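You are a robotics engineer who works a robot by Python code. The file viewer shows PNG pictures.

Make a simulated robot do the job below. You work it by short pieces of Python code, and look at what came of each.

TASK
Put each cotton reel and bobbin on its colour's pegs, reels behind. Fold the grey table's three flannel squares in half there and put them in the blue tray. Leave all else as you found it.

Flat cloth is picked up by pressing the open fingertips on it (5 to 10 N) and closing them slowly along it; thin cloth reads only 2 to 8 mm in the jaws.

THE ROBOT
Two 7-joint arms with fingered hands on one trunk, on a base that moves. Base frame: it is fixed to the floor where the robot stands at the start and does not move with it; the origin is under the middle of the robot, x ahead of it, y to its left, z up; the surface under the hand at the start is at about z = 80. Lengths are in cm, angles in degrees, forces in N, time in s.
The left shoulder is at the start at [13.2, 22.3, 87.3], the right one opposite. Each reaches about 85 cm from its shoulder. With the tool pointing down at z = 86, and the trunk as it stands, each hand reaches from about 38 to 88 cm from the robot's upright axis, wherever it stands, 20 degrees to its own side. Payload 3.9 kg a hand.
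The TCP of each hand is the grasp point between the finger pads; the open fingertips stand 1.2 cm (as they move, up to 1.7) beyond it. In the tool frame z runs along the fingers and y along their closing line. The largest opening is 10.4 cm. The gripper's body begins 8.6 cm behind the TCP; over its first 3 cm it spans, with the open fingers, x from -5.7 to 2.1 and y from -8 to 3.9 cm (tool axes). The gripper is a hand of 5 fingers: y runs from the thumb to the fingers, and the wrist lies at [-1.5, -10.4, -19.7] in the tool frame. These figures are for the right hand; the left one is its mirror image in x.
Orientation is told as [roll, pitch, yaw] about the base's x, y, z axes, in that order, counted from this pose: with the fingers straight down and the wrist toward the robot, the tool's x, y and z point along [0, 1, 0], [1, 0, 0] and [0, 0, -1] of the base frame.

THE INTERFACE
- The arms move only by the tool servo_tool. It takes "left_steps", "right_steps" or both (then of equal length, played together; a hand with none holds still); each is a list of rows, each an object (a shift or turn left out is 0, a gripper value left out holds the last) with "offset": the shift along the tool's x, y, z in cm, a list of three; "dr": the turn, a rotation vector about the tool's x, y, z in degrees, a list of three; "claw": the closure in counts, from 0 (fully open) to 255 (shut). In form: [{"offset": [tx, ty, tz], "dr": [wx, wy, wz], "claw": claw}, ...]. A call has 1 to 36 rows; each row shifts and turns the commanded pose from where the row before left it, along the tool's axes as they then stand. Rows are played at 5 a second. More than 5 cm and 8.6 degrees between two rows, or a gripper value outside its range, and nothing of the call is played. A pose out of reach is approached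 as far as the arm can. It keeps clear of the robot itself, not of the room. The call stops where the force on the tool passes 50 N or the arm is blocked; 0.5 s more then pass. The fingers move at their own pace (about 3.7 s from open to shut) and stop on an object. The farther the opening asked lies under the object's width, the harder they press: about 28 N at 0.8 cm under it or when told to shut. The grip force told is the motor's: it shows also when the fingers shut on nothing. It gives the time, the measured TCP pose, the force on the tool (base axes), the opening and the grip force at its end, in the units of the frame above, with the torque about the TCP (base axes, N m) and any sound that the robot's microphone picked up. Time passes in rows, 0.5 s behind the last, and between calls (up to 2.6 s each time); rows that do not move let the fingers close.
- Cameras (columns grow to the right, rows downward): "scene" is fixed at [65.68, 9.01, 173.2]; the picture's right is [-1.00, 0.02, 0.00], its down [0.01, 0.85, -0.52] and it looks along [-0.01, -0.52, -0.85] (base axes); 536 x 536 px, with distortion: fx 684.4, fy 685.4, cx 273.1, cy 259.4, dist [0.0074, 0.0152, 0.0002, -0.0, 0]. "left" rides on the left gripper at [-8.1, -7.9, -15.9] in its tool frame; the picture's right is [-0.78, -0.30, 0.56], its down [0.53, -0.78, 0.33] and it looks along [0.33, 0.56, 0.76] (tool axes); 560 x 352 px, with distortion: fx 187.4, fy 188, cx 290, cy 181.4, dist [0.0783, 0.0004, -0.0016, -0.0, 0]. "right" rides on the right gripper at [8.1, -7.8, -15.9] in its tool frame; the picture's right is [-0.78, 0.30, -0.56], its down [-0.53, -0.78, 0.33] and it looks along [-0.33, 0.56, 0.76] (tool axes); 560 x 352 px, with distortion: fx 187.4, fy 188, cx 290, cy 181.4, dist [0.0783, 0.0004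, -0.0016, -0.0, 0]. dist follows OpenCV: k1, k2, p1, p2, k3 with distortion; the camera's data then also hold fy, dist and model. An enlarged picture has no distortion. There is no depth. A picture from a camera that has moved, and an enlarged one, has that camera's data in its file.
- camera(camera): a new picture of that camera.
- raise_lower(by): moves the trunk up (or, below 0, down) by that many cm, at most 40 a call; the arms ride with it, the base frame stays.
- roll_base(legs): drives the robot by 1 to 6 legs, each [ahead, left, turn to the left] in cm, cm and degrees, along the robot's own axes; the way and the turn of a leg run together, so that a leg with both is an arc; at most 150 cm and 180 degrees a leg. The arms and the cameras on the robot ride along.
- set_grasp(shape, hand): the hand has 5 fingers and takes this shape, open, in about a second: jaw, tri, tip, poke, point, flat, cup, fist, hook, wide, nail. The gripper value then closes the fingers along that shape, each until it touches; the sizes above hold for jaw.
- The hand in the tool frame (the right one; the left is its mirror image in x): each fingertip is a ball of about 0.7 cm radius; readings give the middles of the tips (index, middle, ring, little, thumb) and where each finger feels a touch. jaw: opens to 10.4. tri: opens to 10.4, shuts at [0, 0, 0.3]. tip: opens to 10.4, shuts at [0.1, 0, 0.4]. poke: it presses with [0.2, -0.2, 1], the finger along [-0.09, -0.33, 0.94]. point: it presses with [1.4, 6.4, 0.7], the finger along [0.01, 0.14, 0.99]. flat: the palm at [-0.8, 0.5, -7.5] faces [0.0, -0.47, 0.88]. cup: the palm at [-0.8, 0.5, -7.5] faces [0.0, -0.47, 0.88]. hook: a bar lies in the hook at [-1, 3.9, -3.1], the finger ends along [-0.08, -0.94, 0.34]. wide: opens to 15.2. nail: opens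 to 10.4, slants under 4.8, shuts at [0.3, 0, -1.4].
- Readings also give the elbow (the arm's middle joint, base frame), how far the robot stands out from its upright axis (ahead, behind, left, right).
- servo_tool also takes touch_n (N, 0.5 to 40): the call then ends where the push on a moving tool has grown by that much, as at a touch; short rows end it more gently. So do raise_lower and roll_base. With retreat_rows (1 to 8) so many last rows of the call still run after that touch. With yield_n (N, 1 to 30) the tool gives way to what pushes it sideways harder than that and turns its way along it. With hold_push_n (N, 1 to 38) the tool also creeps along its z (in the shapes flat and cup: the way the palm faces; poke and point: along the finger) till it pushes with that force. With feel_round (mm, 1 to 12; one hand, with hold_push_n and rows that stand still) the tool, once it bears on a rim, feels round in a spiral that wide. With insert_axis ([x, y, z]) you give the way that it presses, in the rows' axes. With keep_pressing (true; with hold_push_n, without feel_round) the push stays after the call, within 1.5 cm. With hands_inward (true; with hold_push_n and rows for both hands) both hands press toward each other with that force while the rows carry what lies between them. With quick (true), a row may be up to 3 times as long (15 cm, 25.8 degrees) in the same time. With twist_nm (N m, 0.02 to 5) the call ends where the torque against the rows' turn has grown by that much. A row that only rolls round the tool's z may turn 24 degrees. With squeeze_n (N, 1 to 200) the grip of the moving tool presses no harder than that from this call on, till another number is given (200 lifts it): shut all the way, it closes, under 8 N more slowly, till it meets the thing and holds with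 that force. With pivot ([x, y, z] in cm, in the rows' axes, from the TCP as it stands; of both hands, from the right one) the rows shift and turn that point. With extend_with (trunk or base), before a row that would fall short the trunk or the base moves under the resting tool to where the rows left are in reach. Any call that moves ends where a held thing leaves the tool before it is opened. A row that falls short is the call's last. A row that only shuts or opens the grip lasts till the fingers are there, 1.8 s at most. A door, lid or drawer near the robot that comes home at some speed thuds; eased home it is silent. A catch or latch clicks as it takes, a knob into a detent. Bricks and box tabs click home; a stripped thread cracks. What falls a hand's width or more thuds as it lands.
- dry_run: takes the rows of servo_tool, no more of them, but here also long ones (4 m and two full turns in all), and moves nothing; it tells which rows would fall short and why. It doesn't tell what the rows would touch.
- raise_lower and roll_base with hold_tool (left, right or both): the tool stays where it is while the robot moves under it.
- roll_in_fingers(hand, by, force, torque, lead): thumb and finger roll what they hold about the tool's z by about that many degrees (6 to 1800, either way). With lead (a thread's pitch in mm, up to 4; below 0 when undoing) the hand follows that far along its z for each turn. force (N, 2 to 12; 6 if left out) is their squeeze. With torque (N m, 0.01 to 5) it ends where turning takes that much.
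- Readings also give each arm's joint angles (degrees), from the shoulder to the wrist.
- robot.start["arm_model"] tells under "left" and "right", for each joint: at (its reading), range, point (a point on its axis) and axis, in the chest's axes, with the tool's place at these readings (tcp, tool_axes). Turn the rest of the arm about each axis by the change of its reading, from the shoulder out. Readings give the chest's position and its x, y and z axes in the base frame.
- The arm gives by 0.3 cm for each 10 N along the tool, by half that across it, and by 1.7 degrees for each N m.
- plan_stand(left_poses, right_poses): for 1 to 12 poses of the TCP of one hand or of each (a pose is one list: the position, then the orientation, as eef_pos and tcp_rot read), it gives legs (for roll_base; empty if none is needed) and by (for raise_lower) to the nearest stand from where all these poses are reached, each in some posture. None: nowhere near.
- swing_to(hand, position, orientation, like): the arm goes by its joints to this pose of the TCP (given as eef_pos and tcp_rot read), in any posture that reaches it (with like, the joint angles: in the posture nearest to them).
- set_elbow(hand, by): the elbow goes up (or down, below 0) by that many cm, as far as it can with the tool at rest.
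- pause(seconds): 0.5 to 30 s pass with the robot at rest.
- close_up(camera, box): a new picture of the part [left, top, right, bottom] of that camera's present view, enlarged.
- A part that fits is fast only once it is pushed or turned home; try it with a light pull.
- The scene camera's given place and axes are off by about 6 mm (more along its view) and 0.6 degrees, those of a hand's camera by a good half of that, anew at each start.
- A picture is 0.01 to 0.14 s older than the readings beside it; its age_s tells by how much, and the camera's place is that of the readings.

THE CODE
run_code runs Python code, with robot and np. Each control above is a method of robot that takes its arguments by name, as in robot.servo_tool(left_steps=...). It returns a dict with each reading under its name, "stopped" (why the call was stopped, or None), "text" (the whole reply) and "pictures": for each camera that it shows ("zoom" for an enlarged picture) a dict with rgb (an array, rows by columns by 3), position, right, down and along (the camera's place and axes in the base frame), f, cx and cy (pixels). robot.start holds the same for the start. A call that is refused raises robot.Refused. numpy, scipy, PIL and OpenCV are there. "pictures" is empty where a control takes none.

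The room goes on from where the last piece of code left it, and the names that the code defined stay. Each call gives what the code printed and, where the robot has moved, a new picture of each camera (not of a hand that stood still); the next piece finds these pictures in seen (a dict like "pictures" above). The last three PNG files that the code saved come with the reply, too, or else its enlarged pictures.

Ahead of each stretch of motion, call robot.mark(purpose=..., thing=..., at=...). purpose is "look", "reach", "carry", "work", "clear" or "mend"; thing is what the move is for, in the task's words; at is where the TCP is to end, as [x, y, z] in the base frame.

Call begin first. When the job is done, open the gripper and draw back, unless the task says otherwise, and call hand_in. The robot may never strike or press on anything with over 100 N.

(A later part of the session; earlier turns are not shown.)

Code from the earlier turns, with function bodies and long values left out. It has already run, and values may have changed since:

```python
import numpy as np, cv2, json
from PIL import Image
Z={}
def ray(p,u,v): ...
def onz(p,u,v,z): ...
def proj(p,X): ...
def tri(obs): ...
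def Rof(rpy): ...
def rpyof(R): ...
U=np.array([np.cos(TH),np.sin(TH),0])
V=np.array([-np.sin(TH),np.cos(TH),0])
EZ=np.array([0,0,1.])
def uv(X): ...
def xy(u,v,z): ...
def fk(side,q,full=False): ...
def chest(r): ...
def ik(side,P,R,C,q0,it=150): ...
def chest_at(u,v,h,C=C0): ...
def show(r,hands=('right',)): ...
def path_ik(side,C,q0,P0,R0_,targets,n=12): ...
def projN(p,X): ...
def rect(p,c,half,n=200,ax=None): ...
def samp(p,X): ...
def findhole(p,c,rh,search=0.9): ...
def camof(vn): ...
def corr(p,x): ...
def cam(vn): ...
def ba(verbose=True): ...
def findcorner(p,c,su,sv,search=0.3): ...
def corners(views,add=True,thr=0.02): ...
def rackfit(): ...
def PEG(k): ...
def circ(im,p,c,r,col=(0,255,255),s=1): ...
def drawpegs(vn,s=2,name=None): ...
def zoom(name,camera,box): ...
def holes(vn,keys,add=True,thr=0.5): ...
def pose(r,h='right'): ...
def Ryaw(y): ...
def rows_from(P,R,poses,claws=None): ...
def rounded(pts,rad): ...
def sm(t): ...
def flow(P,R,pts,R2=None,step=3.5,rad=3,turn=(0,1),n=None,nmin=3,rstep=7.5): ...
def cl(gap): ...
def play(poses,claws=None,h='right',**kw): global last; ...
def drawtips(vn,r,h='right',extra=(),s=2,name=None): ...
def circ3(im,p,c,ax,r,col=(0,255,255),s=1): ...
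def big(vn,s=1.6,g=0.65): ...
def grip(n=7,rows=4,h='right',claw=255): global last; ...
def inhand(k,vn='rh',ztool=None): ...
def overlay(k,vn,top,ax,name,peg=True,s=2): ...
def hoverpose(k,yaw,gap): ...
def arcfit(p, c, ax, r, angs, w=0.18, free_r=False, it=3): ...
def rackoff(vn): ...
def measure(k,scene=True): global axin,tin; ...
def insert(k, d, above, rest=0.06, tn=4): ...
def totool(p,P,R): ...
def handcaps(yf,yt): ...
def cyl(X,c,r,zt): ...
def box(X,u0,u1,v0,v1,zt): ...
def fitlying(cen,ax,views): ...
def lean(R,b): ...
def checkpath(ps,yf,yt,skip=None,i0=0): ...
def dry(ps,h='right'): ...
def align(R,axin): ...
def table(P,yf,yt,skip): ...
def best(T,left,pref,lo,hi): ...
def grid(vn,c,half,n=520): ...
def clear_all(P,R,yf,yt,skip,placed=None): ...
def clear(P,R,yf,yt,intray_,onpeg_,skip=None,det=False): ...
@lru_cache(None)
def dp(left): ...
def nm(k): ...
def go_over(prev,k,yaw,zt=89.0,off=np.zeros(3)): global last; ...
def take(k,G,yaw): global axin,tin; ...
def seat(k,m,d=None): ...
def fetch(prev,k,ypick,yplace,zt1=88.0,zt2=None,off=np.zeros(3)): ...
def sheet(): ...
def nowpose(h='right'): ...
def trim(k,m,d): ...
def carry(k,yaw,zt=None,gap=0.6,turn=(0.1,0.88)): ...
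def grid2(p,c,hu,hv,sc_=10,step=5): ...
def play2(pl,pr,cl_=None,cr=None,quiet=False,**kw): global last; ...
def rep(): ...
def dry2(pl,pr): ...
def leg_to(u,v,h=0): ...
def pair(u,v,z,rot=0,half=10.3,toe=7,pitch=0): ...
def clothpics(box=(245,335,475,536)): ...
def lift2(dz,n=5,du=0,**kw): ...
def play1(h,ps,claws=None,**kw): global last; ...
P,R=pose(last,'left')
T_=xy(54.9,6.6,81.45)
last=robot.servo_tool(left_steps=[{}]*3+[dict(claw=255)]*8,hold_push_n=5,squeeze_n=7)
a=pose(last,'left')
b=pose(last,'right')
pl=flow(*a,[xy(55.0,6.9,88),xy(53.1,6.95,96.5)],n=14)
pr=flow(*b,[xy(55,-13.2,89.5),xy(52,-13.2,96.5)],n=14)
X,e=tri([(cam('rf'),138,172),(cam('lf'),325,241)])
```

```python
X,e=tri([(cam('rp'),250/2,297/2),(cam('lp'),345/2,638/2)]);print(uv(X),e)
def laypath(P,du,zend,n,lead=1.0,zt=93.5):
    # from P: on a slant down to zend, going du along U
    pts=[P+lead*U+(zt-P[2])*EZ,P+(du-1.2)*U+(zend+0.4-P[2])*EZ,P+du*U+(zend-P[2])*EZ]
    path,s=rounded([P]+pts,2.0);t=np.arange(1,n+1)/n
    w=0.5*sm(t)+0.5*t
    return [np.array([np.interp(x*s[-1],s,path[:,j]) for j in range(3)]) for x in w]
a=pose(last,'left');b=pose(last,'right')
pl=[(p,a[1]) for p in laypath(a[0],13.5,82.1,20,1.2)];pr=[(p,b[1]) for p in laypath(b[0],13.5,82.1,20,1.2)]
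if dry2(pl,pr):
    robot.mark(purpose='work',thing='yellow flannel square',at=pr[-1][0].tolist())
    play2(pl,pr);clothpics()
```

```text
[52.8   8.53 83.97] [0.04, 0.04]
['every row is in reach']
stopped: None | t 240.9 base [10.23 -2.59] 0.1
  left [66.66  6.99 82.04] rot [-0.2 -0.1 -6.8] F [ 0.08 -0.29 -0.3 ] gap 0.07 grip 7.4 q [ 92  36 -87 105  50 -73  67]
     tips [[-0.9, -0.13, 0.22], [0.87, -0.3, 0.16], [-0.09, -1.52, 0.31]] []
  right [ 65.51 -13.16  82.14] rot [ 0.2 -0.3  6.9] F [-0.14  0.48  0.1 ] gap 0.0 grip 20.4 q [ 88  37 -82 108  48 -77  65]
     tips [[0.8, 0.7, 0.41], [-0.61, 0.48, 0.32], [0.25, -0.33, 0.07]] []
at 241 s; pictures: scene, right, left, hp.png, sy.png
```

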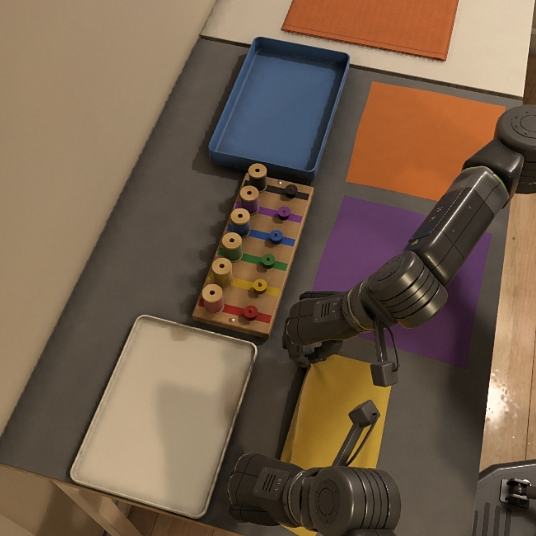

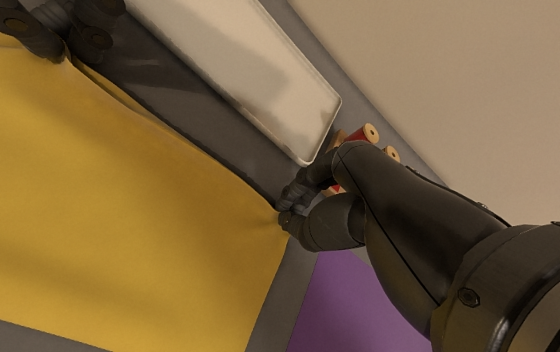

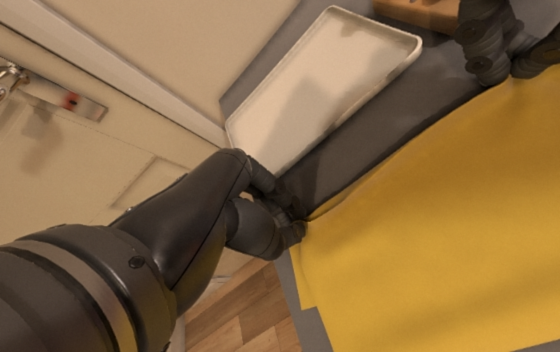

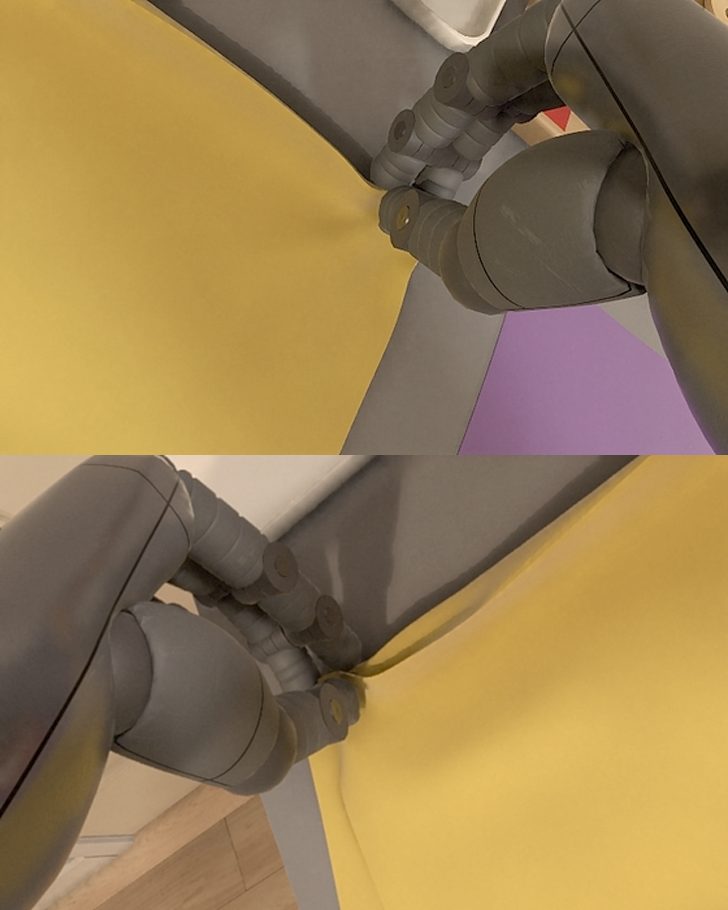

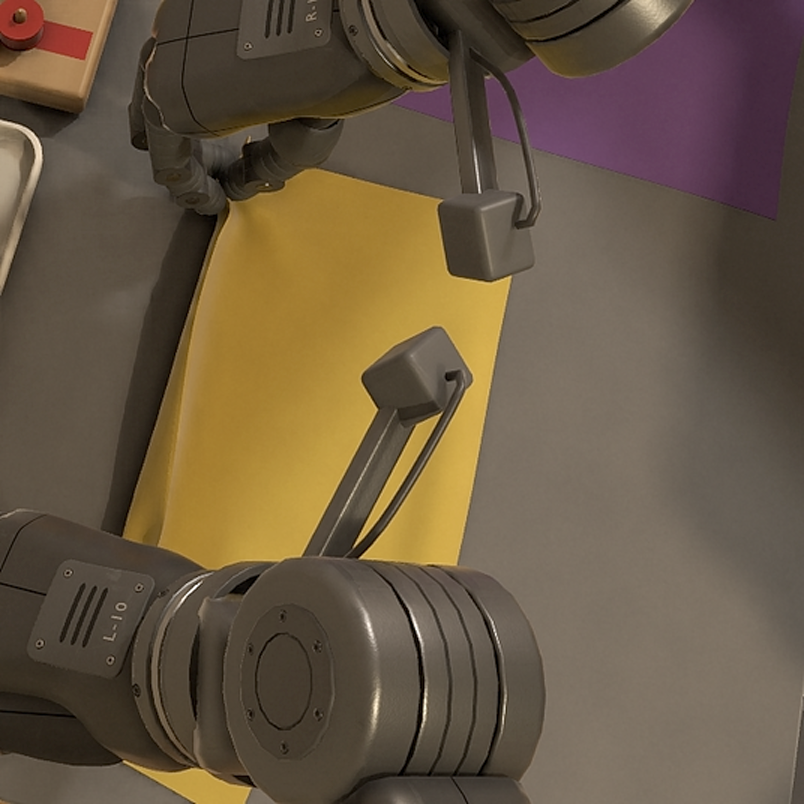

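```python
robot.mark(purpose='clear',thing='yellow flannel square',at=(pose(last)[0]+3*EZ).tolist())
last=robot.servo_tool(left_steps=[dict(claw=165)],right_steps=[dict(claw=165)]);rep()
lift2(3,4)
Z['rf']=robot.camera(camera='right')['pictures']['right'];Z['lf']=robot.camera(camera='left')['pictures']['left'];zoom('sy','scene',[235,325,446,536])
def tops(c,hu=11,hv=16,vs=('lf','rf','sy'),z=80.35,s=18):
    Image.fromarray(np.vstack([(255*(grid2(cam(vn),xy(*c,z),hu,hv,s,2)/255.)**0.9).astype(np.uint8) for vn in vs])).save('tops.png')
tops((60,-3))
zoom('lp','left',[230,150,420,352]);zoom('rp','right',[160,150,350,352])
Image.fromarray(np.vstack([big('lp',1.5,0.9),big('rp',1.5,0.9)])).save('hp.png')
```

```text
stopped: None | t 242.3 base [10.23 -2.59] 0.1
  left [66.64  6.98 82.04] rot [-0.2 -0.1 -6.8] F [-0.19 -0.06 -0.3 ] gap 3.63 grip 0.1 q [ 92  36 -87 105  50 -73  67]
     tips [[-0.88, 2.51, 0.34], [0.87, 2.59, 0.41], [0.04, -2.69, 0.3]] []
  right [ 65.52 -13.2   82.17] rot [ 0.2 -0.4  6.9] F [-0.06  0.19  0.3 ] gap 3.66 grip 0.0 q [ 88  37 -82 108  48 -77  65]
     tips [[0.74, 2.67, 0.4], [-0.84, 2.48, 0.37], [-0.01, -2.67, 0.35]] []
stopped: None | t 243.6 base [10.23 -2.59] 0.1
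  left [66.66  7.01 85.09] rot [-0.2 -0.1 -6.8] F [-0.1  -0.03 -0.4 ] gap 3.63 grip 0.0 q [ 95  36 -85 105  54 -76  65]
     tips [[-0.88, 2.51, 0.34], [0.87, 2.59, 0.41], [0.04, -2.69, 0.3]] []
  right [ 65.47 -13.21  85.12] rot [ 0.2 -0.3  6.9] F [0.08 0.44 0.1 ] gap 3.66 grip 0.0 q [ 90  37 -79 108  51 -80  64]
     tips [[0.74, 2.67, 0.4], [-0.84, 2.48, 0.37], [-0.01, -2.67, 0.35]] []
at 244 s; pictures: scene, right, left, tops.png, hp.png
```

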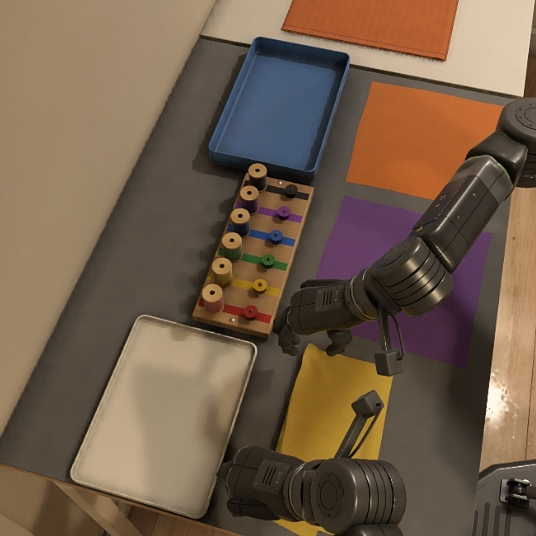

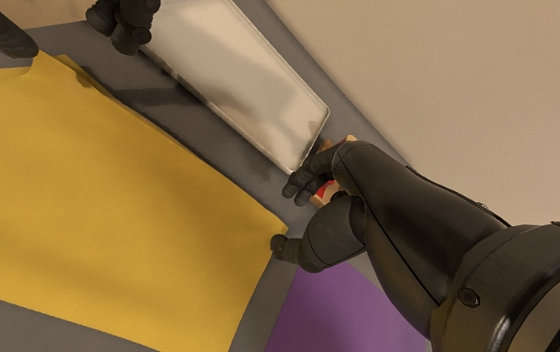

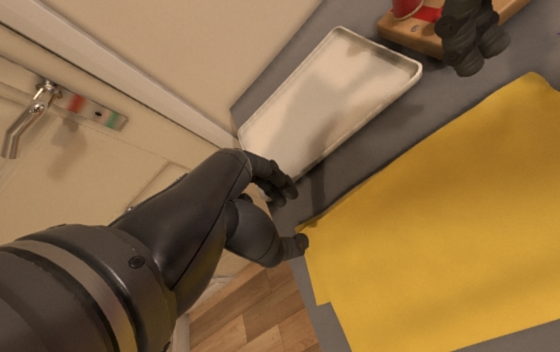

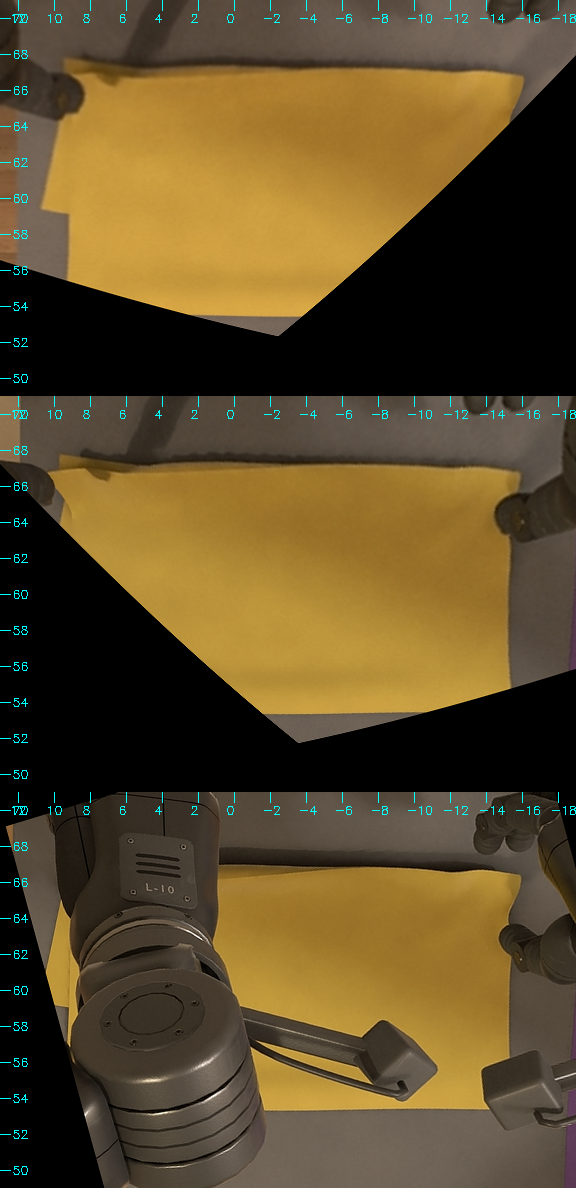

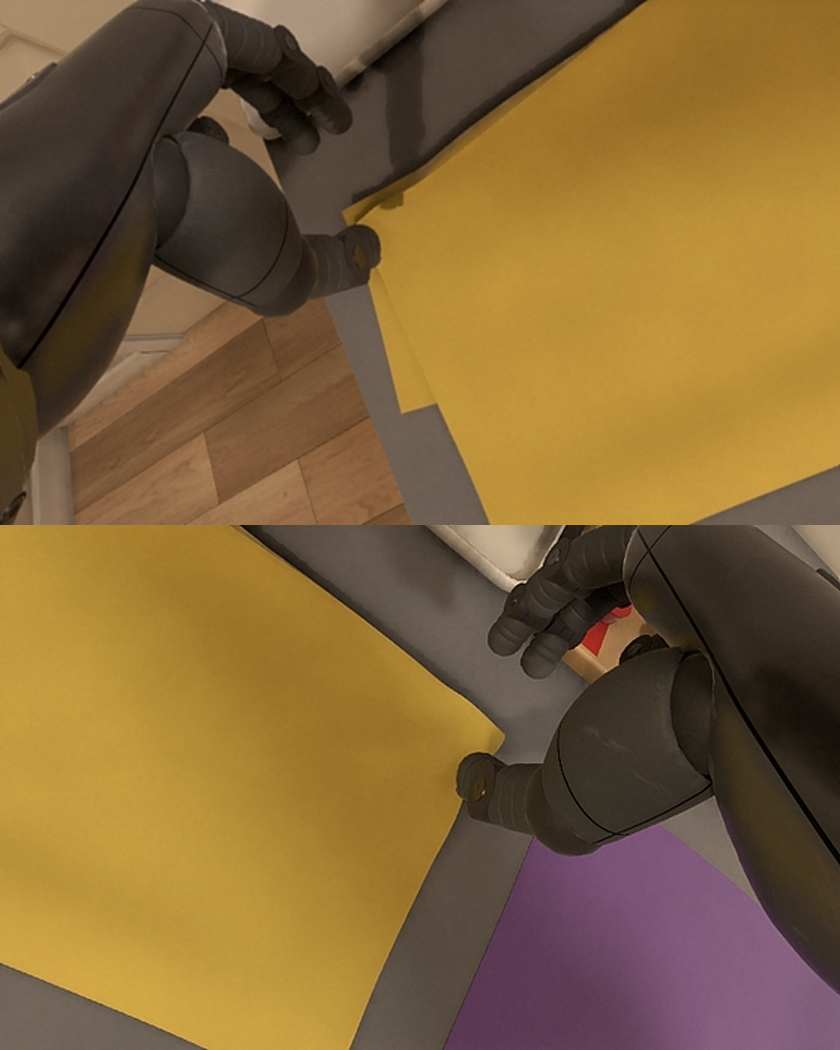

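```python
zoom('rp','right',[10,25,130,100]);zoom('lp','left',[270,190,370,253]);zoom('sp','scene',[255,440,351,536])
Image.fromarray(big('rp',2,0.9)).save('rp.png');Image.fromarray(big('lp',2,0.9)).save('lp.png');Image.fromarray(big('sp',1.5,0.9)).save('sp.png')
```

```text
at 244 s; pictures: rp.png, lp.png, sp.png
```

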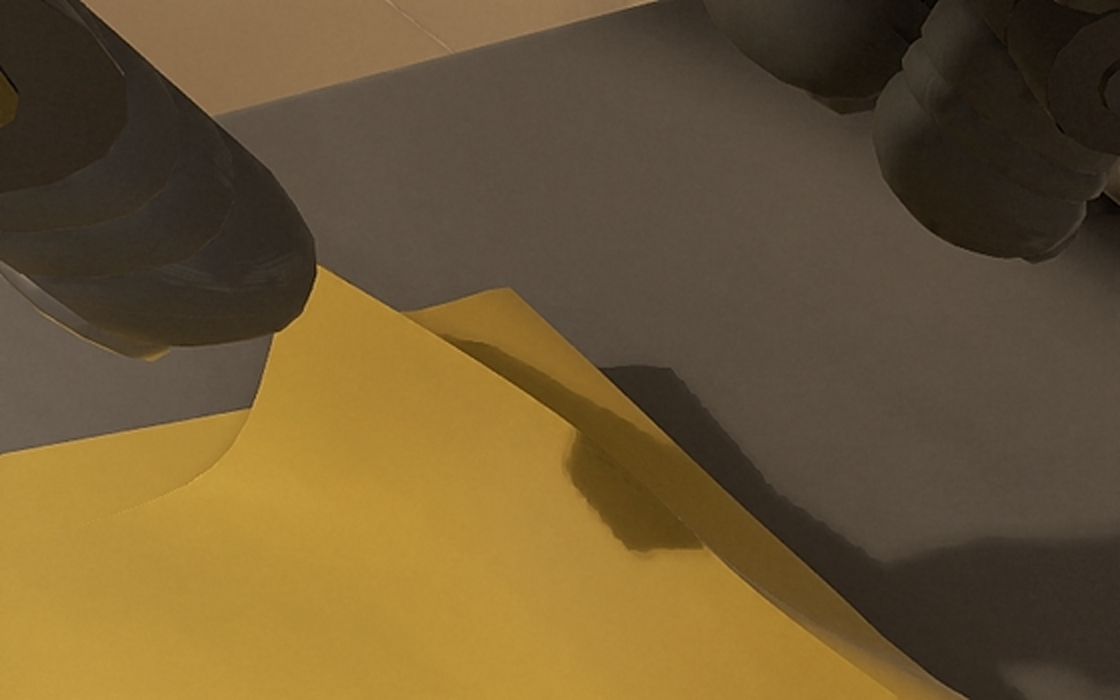

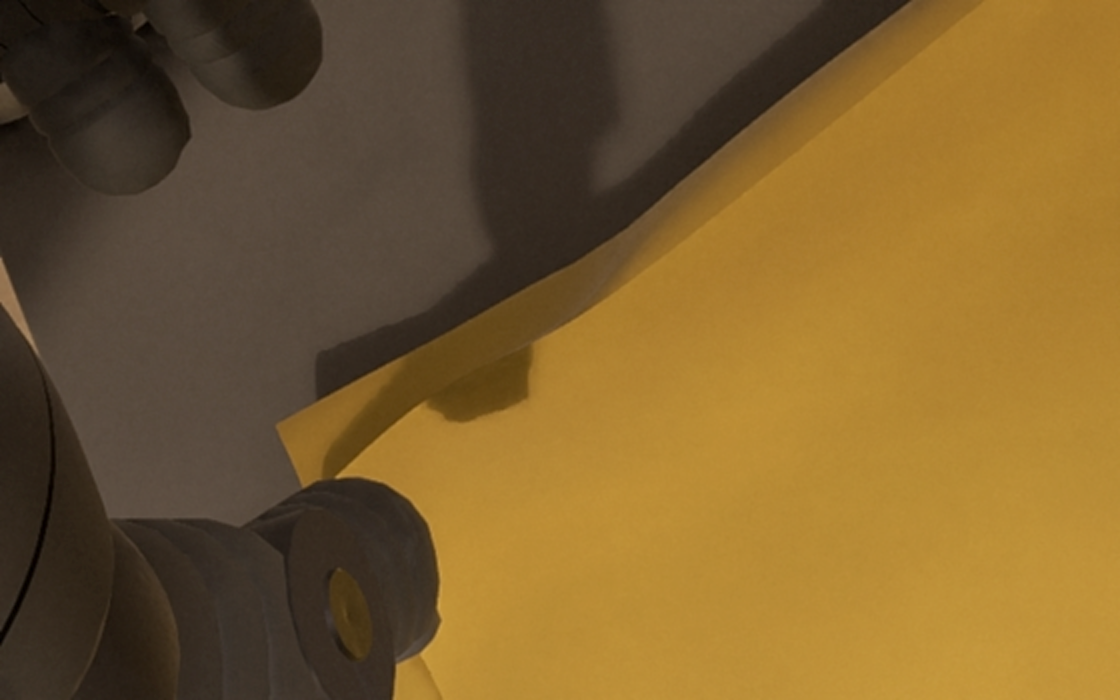

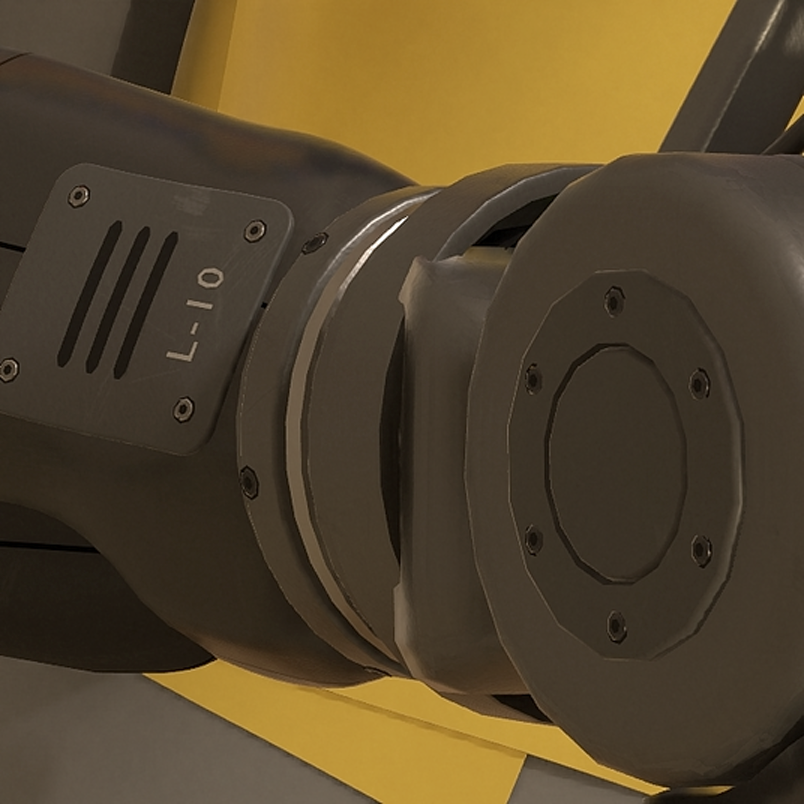

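```python
X,e=tri([(cam('rp'),507/2,288/2),(cam('lp'),276/2,426/2)]);print('lower tip',uv(X),e)
def onv(p,a,b,v):
    o,d=ray(p,a,b);return o+d*(v-o@V)/(d@V)
for v in (8.6,8.9,9.2): print(v,'upper tip',uv(onv(cam('rp'),315/2,263/2,v)),'edge',uv(onv(cam('rp'),250/2,405/2,v)),uv(onv(cam('rp'),215/2,465/2,v)))
print('bottom corner',uv(onz(cam('lf'),317,305,80.2)),'top edge',uv(onz(cam('lf'),331,302,80.3)),uv(onz(cam('lf'),355,351,80.2)))
zoom('sp2','scene',[270,325,360,415]);zoom('rp2','right',[230,195,330,258]);zoom('lp2','left',[480,50,560,130])
for n in ('sp2','rp2','lp2'): Image.fromarray(big(n,1.5,0.9)).save(n+'.png')
```

```text
lower tip [67.37  9.08 81.05] [0.0, 0.0]
8.6 upper tip [65.71  8.6  82.5 ] edge [64.85  8.6  81.39] [64.42  8.6  80.94]
8.9 upper tip [65.88  8.9  82.14] edge [65.01  8.9  81.01] [64.57  8.9  80.55]
9.2 upper tip [66.06  9.2  81.78] edge [65.17  9.2  80.63] [64.73  9.2  80.16]
bottom corner [59.43 10.76 80.2 ] top edge [59.04  9.14 80.3 ] [55.35  9.06 80.2 ]
at 244 s; pictures: sp2.png, rp2.png, lp2.png
```

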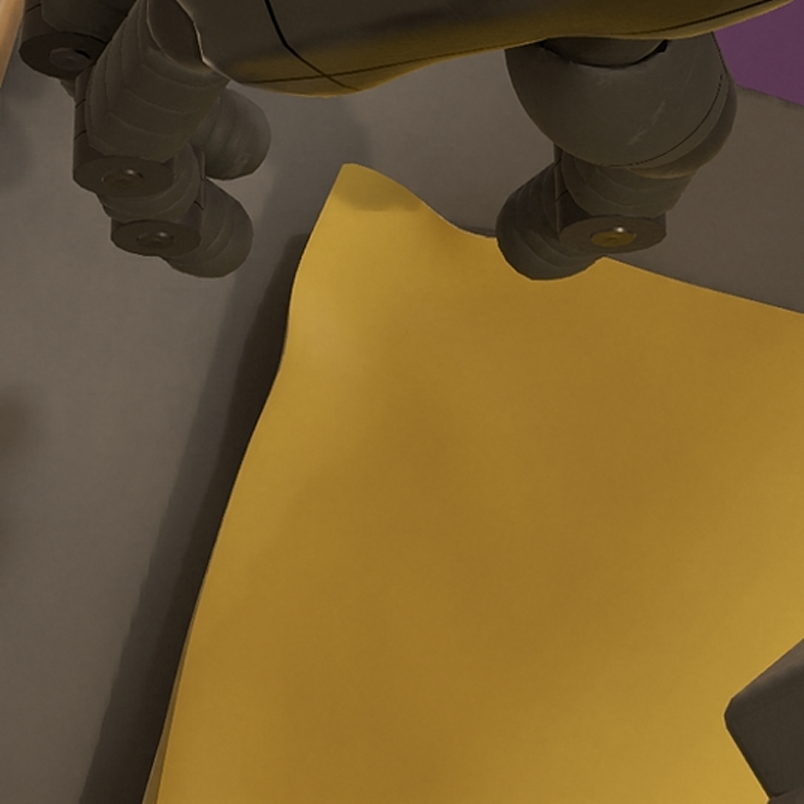

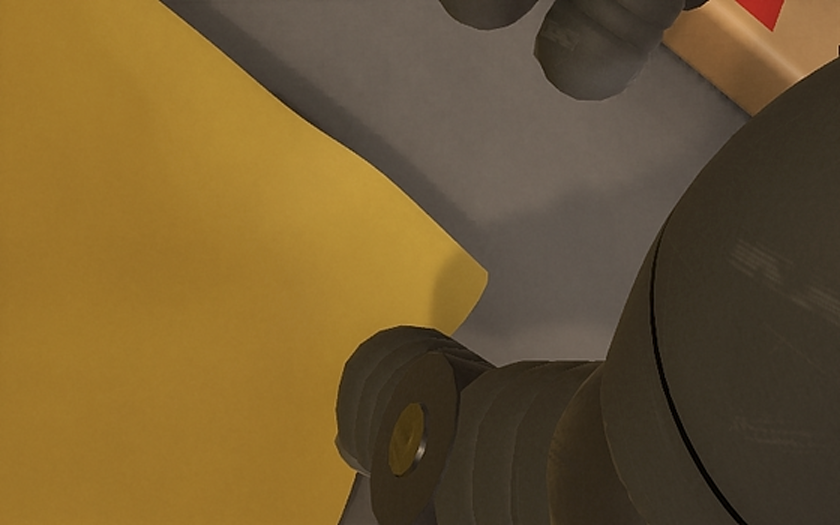

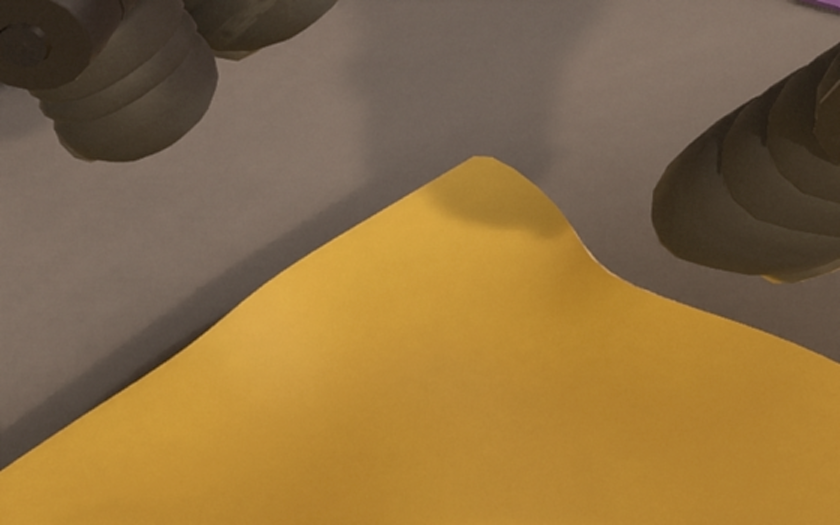

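```python
Xl=X.copy();Sh=onz(cam('rp'),670/2,368/2,80.08);Ld=(Xl-Sh);Ld/=Ld[2];print('light',uv(Ld))
crest=np.array([(315,263),(400,311),(500,372),(580,428),(650,490),(700,540),(790,610)])/2
def crest_hit(S):
    best=None
    for h in np.arange(0,2,0.02):
        Y=S+h*Ld;p=proj(cam('rp'),Y);d=min(np.linalg.norm(p-(a+np.clip((p-a)@(b-a)/((b-a)@(b-a)),0,1)*(b-a))) for a,b in zip(crest,crest[1:]))
        if best is None or d<best[0]: best=(d,Y)
    return uv(best[1]),round(best[0],1)
for q in [(445,335),(490,347),(560,385),(620,415),(665,447)]:
    print(q,[crest_hit(onz(cam('rp'),q[0]/2,q[1]/2,z)) for z in (80.7,80.9)])
Xr,e=tri([(cam('sp2'),348/1.5,163/1.5),(cam('rp2'),487/1.5,273/1.5),(cam('lp2'),480/1.5,156/1.5)]);print('right tip',uv(Xr),e)
Xr2,e=tri([(cam('sp2'),292/1.5,280/1.5),(cam('rp2'),372/1.5,163/1.5),(cam('lp2'),280/1.5,272/1.5)]);print('right crest',uv(Xr2),e)
```

```text
light [-0.94  0.46  1.  ]
(445, 335) [(array([66.67,  9.21, 80.82]), np.float64(0.1)), (array([66.57,  9.05, 81.02]), np.float64(0.1))]
(490, 347) [(array([66.28,  9.25, 81.42]), np.float64(0.1)), (array([66.2 ,  9.09, 81.6 ]), np.float64(0.0))]
(560, 385) [(array([66.31,  8.77, 81.52]), np.float64(0.1)), (array([66.22,  8.61, 81.7 ]), np.float64(0.0))]
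(620, 415) [(array([66.22,  8.43, 81.74]), np.float64(0.1)), (array([66.12,  8.28, 81.94]), np.float64(0.0))]
(665, 447) [(array([66.35,  7.95, 81.62]), np.float64(0.2)), (array([66.27,  7.8 , 81.8 ]), np.float64(0.0))]
right tip [ 66.3  -15.42  81.27] [0.06, 0.03, 0.07]
right crest [ 66.64 -13.17  81.26] [0.03, 0.03, 0.01]
at 244 s; pictures: none, as the robot has not moved
```

```python
robot.mark(purpose='mend',thing='yellow flannel square',at=xy(65.7,-13.4,81.35).tolist())
TL=xy(65.75,7.9,81.75);TR=xy(65.7,-13.4,81.4)
a=pose(last,'left');b=pose(last,'right')
pl=flow(*a,[TL+2.2*EZ,TL],Ryaw(-4),n=10,rad=1);pr=flow(*b,[TR+2.2*EZ,TR],Ryaw(4),n=10,rad=1)
play2(pl,pr,[214]*10,[194]*10)
zoom('rp','right',[10,15,150,103]);zoom('lp','left',[250,165,370,253]);zoom('rp2','right',[230,170,340,260])
Image.fromarray(big('rp',1.5,0.9)).save('rp.png');Image.fromarray(big('lp',1.5,0.9)).save('lp.png');Image.fromarray(big('rp2',1.5,0.9)).save('rp2.png')
```

```text
stopped: None | t 245.9 base [10.23 -2.59] 0.1
  left [65.71  7.81 81.77] rot [ 0.3 -0.1 -4.5] F [0.19 0.06 0.3 ] gap 1.78 grip 0.1 q [ 92  38 -88 108  49 -75  70]
     tips [[-0.9, 1.45, 0.36], [0.8, 1.53, 0.23], [-0.06, -1.73, 0.35]] []
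  right [ 65.7  -13.39  81.48] rot [ 0.  -0.1  4.2] F [0.42 0.33 0.2 ] gap 2.41 grip 0.1 q [ 88  37 -82 107  47 -78  68]
     tips [[0.86, 2.0, 0.47], [-0.89, 1.95, 0.44], [0.05, -1.99, 0.25]] []
at 246 s; pictures: scene, right, left, rp.png, lp.png, rp2.png
```

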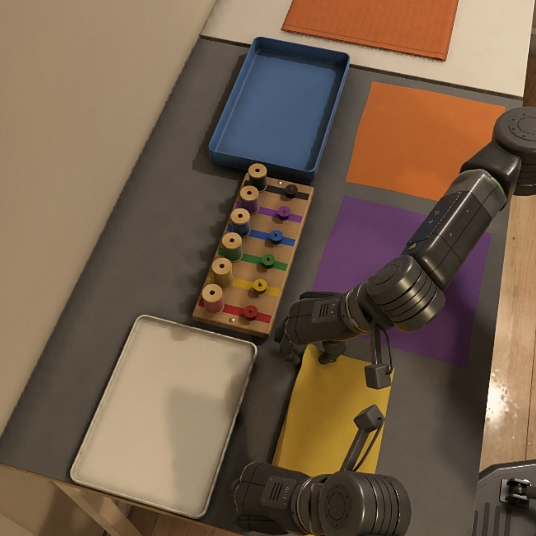

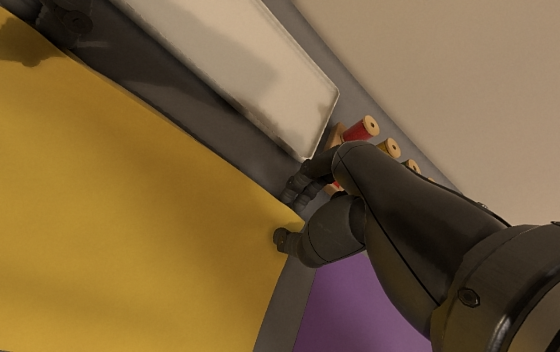

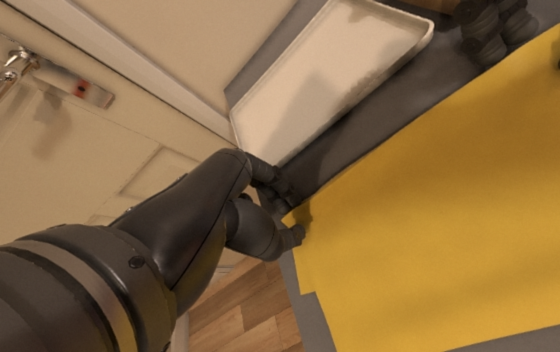

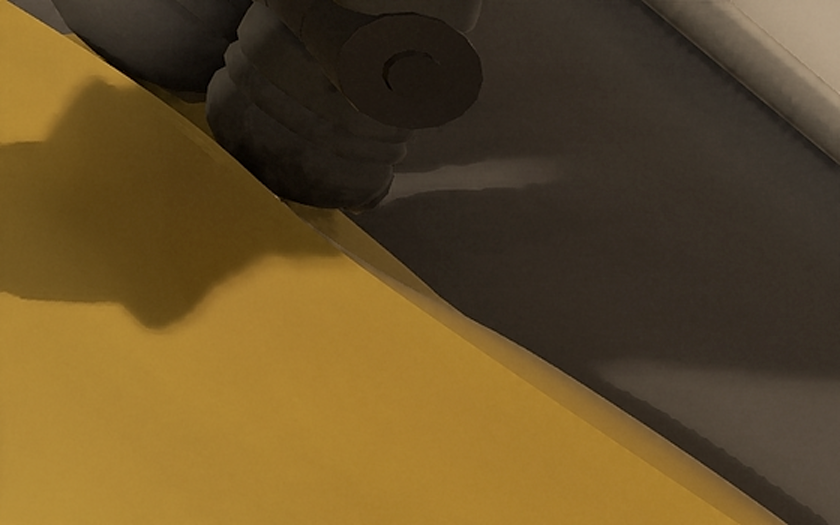

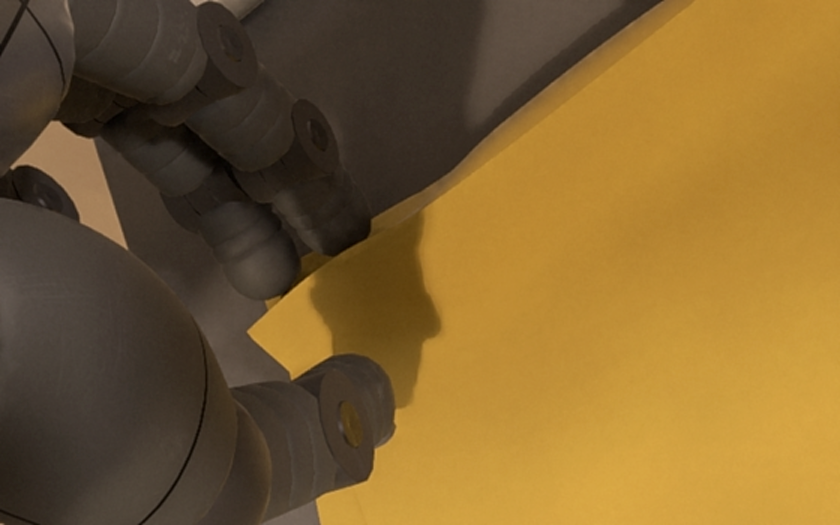

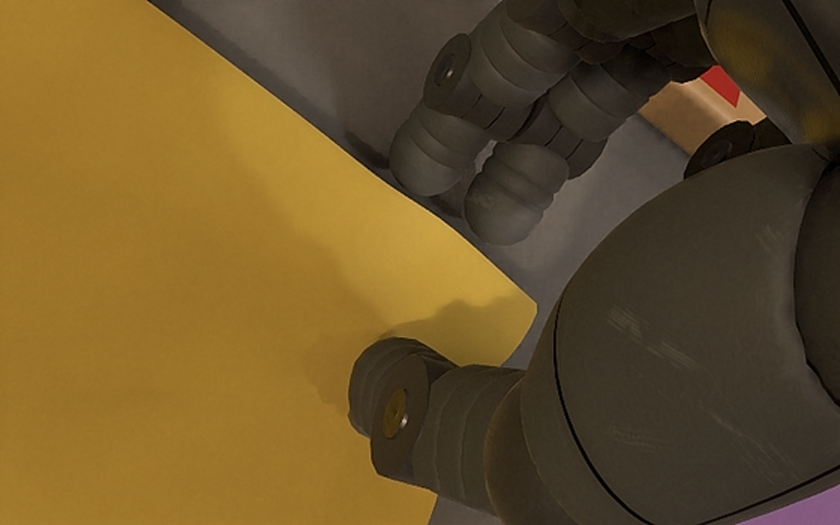

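```python
a=pose(last,'left');b=pose(last,'right')
pl=flow(*a,[a[0]+0.35*U-0.05*EZ],n=4)+[(a[0]+0.35*U-0.05*EZ,a[1])];pr=flow(*b,[b[0]-0.17*EZ],n=2);pr+=[pr[-1]]*3
play2(pl,pr,[255]*5,[None,None,255,255,255],squeeze_n=7)
if last['right_gripper_force']<4 or last['left_gripper_force']<4:
    last=robot.servo_tool(left_steps=[dict(claw=255)]*3,right_steps=[dict(claw=255)]*3);rep()
def tipspics():
    zoom('lp','left',[250,165,370,253]);zoom('rp','right',[225,165,345,253])
    Image.fromarray(np.vstack([big('lp',1.5,0.8),big('rp',1.5,0.8)])).save('hp.png')
tipspics()
```

```text
stopped: None | t 248.7 base [10.23 -2.59] 0.1
  left [66.06  7.85 81.65] rot [ 0.3 -0.1 -4.5] F [-0.28  0.23  0.4 ] gap 0.0 grip 6.9 q [ 92  37 -88 107  49 -75  70]
     tips [[-0.81, 0.22, 0.37], [0.71, 0.23, 0.5], [0.02, -0.67, 0.5]] []
  right [ 65.82 -13.43  81.38] rot [ 0.  -0.1  4.2] F [0.01 0.32 4.5 ] gap 0.0 grip 0.0 q [ 88  37 -82 107  47 -78  68]
     tips [[0.93, 0.4, 0.5], [-0.89, 0.48, 0.49], [-0.04, -1.13, 0.44]] []
stopped: None | t 249.9 base [10.23 -2.59] 0.1
  left [66.05  7.83 81.67] rot [ 0.3 -0.1 -4.5] F [-0.23 -0.28  0.4 ] gap 0.0 grip 6.6 q [ 92  37 -88 107  49 -75  70]
     tips [[-0.81, 0.22, 0.37], [0.71, 0.23, 0.5], [0.02, -0.67, 0.5]] []
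  right [ 65.82 -13.41  81.42] rot [ 0.  -0.1  4.2] F [0.53 0.68 3.3 ] gap 0.0 grip 7.1 q [ 88  37 -82 107  47 -78  68]
     tips [[0.96, 0.28, 0.37], [-0.89, 0.48, 0.49], [0.01, -0.99, 0.34]] []
at 250 s; pictures: scene, right, left, hp.png
```

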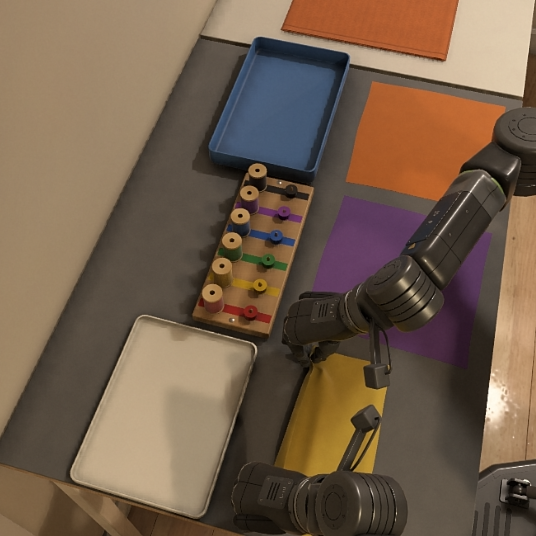

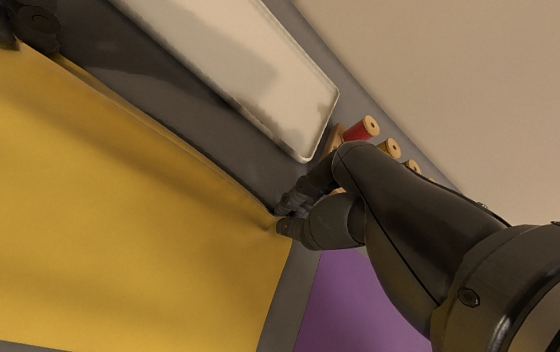

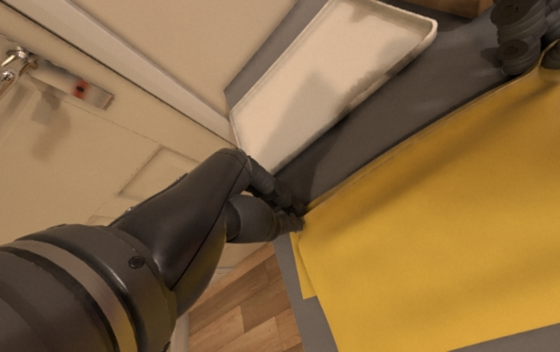

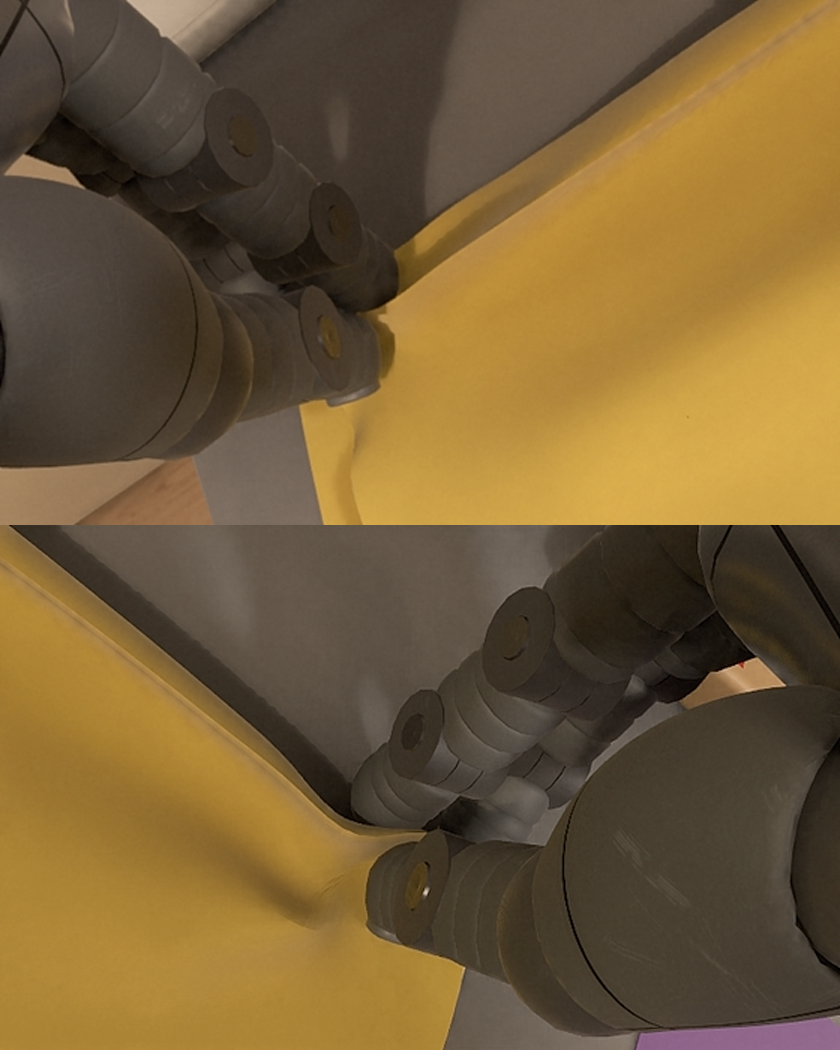

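```python
lift2(4.5,6,du=-2.5);tipspics()
```

```text
stopped: None | t 251.5 base [10.23 -2.59] 0.1
  left [63.6   7.83 86.15] rot [ 0.3 -0.1 -4.5] F [ 0.01 -1.46  0.1 ] gap 0.0 grip 6.9 q [ 96  39 -84 113  54 -81  70]
     tips [[-0.81, 0.22, 0.37], [0.71, 0.23, 0.5], [0.02, -0.67, 0.5]] []
  right [ 63.25 -13.39  85.71] rot [ 0.  -0.1  4.2] F [0.4 2.2 0.4] gap 0.0 grip 6.9 q [ 91  38 -79 113  51 -84  69]
     tips [[0.96, 0.28, 0.37], [-0.94, 0.44, 0.37], [0.0, -0.83, 0.4]] []
at 252 s; pictures: scene, right, left, hp.png
```

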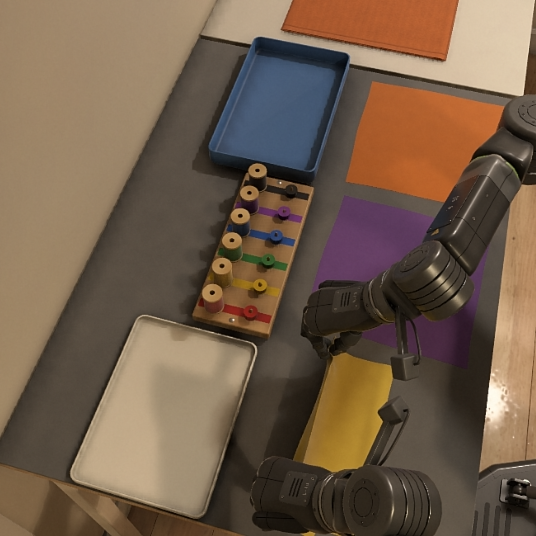

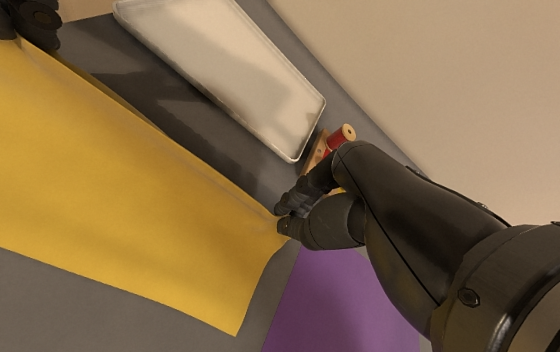

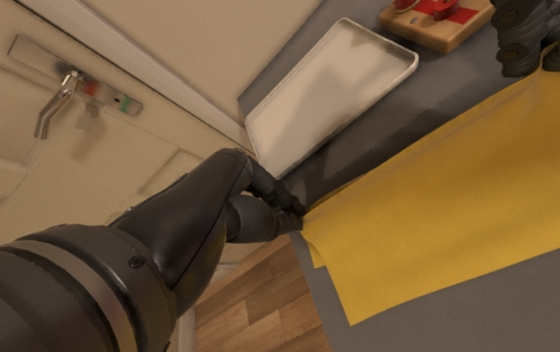

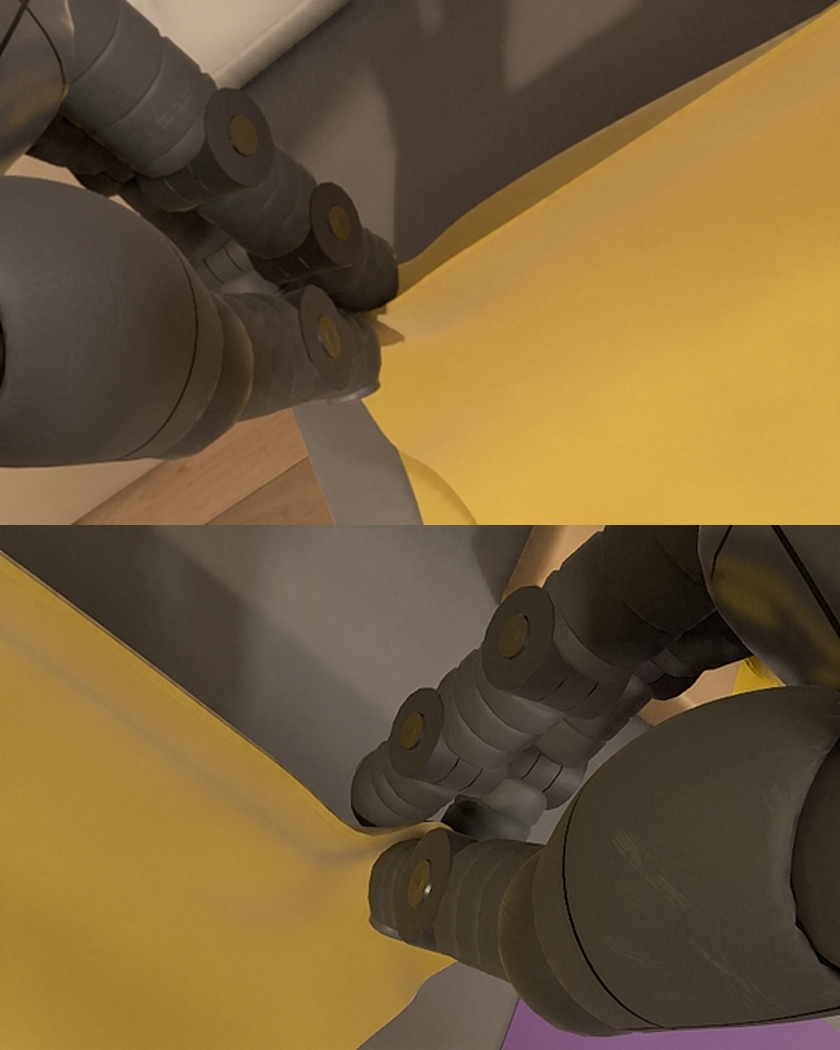

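```python
a=pose(last,'left');b=pose(last,'right')
pl=flow(*a,[xy(52.3,7.55,96.3)],n=12);pr=flow(*b,[xy(52.3,-13.15,96.0)],n=12)
play2(pl,pr)
def hangpics():
    zoom('rp','right',[20,20,340,270]);zoom('lp','left',[270,40,560,260])
    Image.fromarray(big('rp',2,0.9)).save('rp.png');Image.fromarray(big('lp',2,0.9)).save('lp.png')
hangpics()
```

```text
stopped: None | t 254.5 base [10.23 -2.59] 0.1
  left [52.36  7.55 96.36] rot [ 0.3 -0.1 -4.5] F [ 0.15 -0.16 -0.4 ] gap 0.0 grip 7.4 q [109  41 -76 131  72 -98  82]
     tips [[-0.81, 0.22, 0.37], [0.71, 0.23, 0.5], [0.02, -0.67, 0.5]] []
  right [ 52.28 -13.12  96.06] rot [ 0.  -0.1  4.2] F [ 0.12  0.66 -0.2 ] gap 0.0 grip 7.0 q [ 102   39  -69  131   69 -102   81]
     tips [[0.96, 0.28, 0.37], [-0.94, 0.44, 0.37], [-0.1, -0.92, 0.4]] []
at 255 s; pictures: scene, right, left, rp.png, lp.png
```

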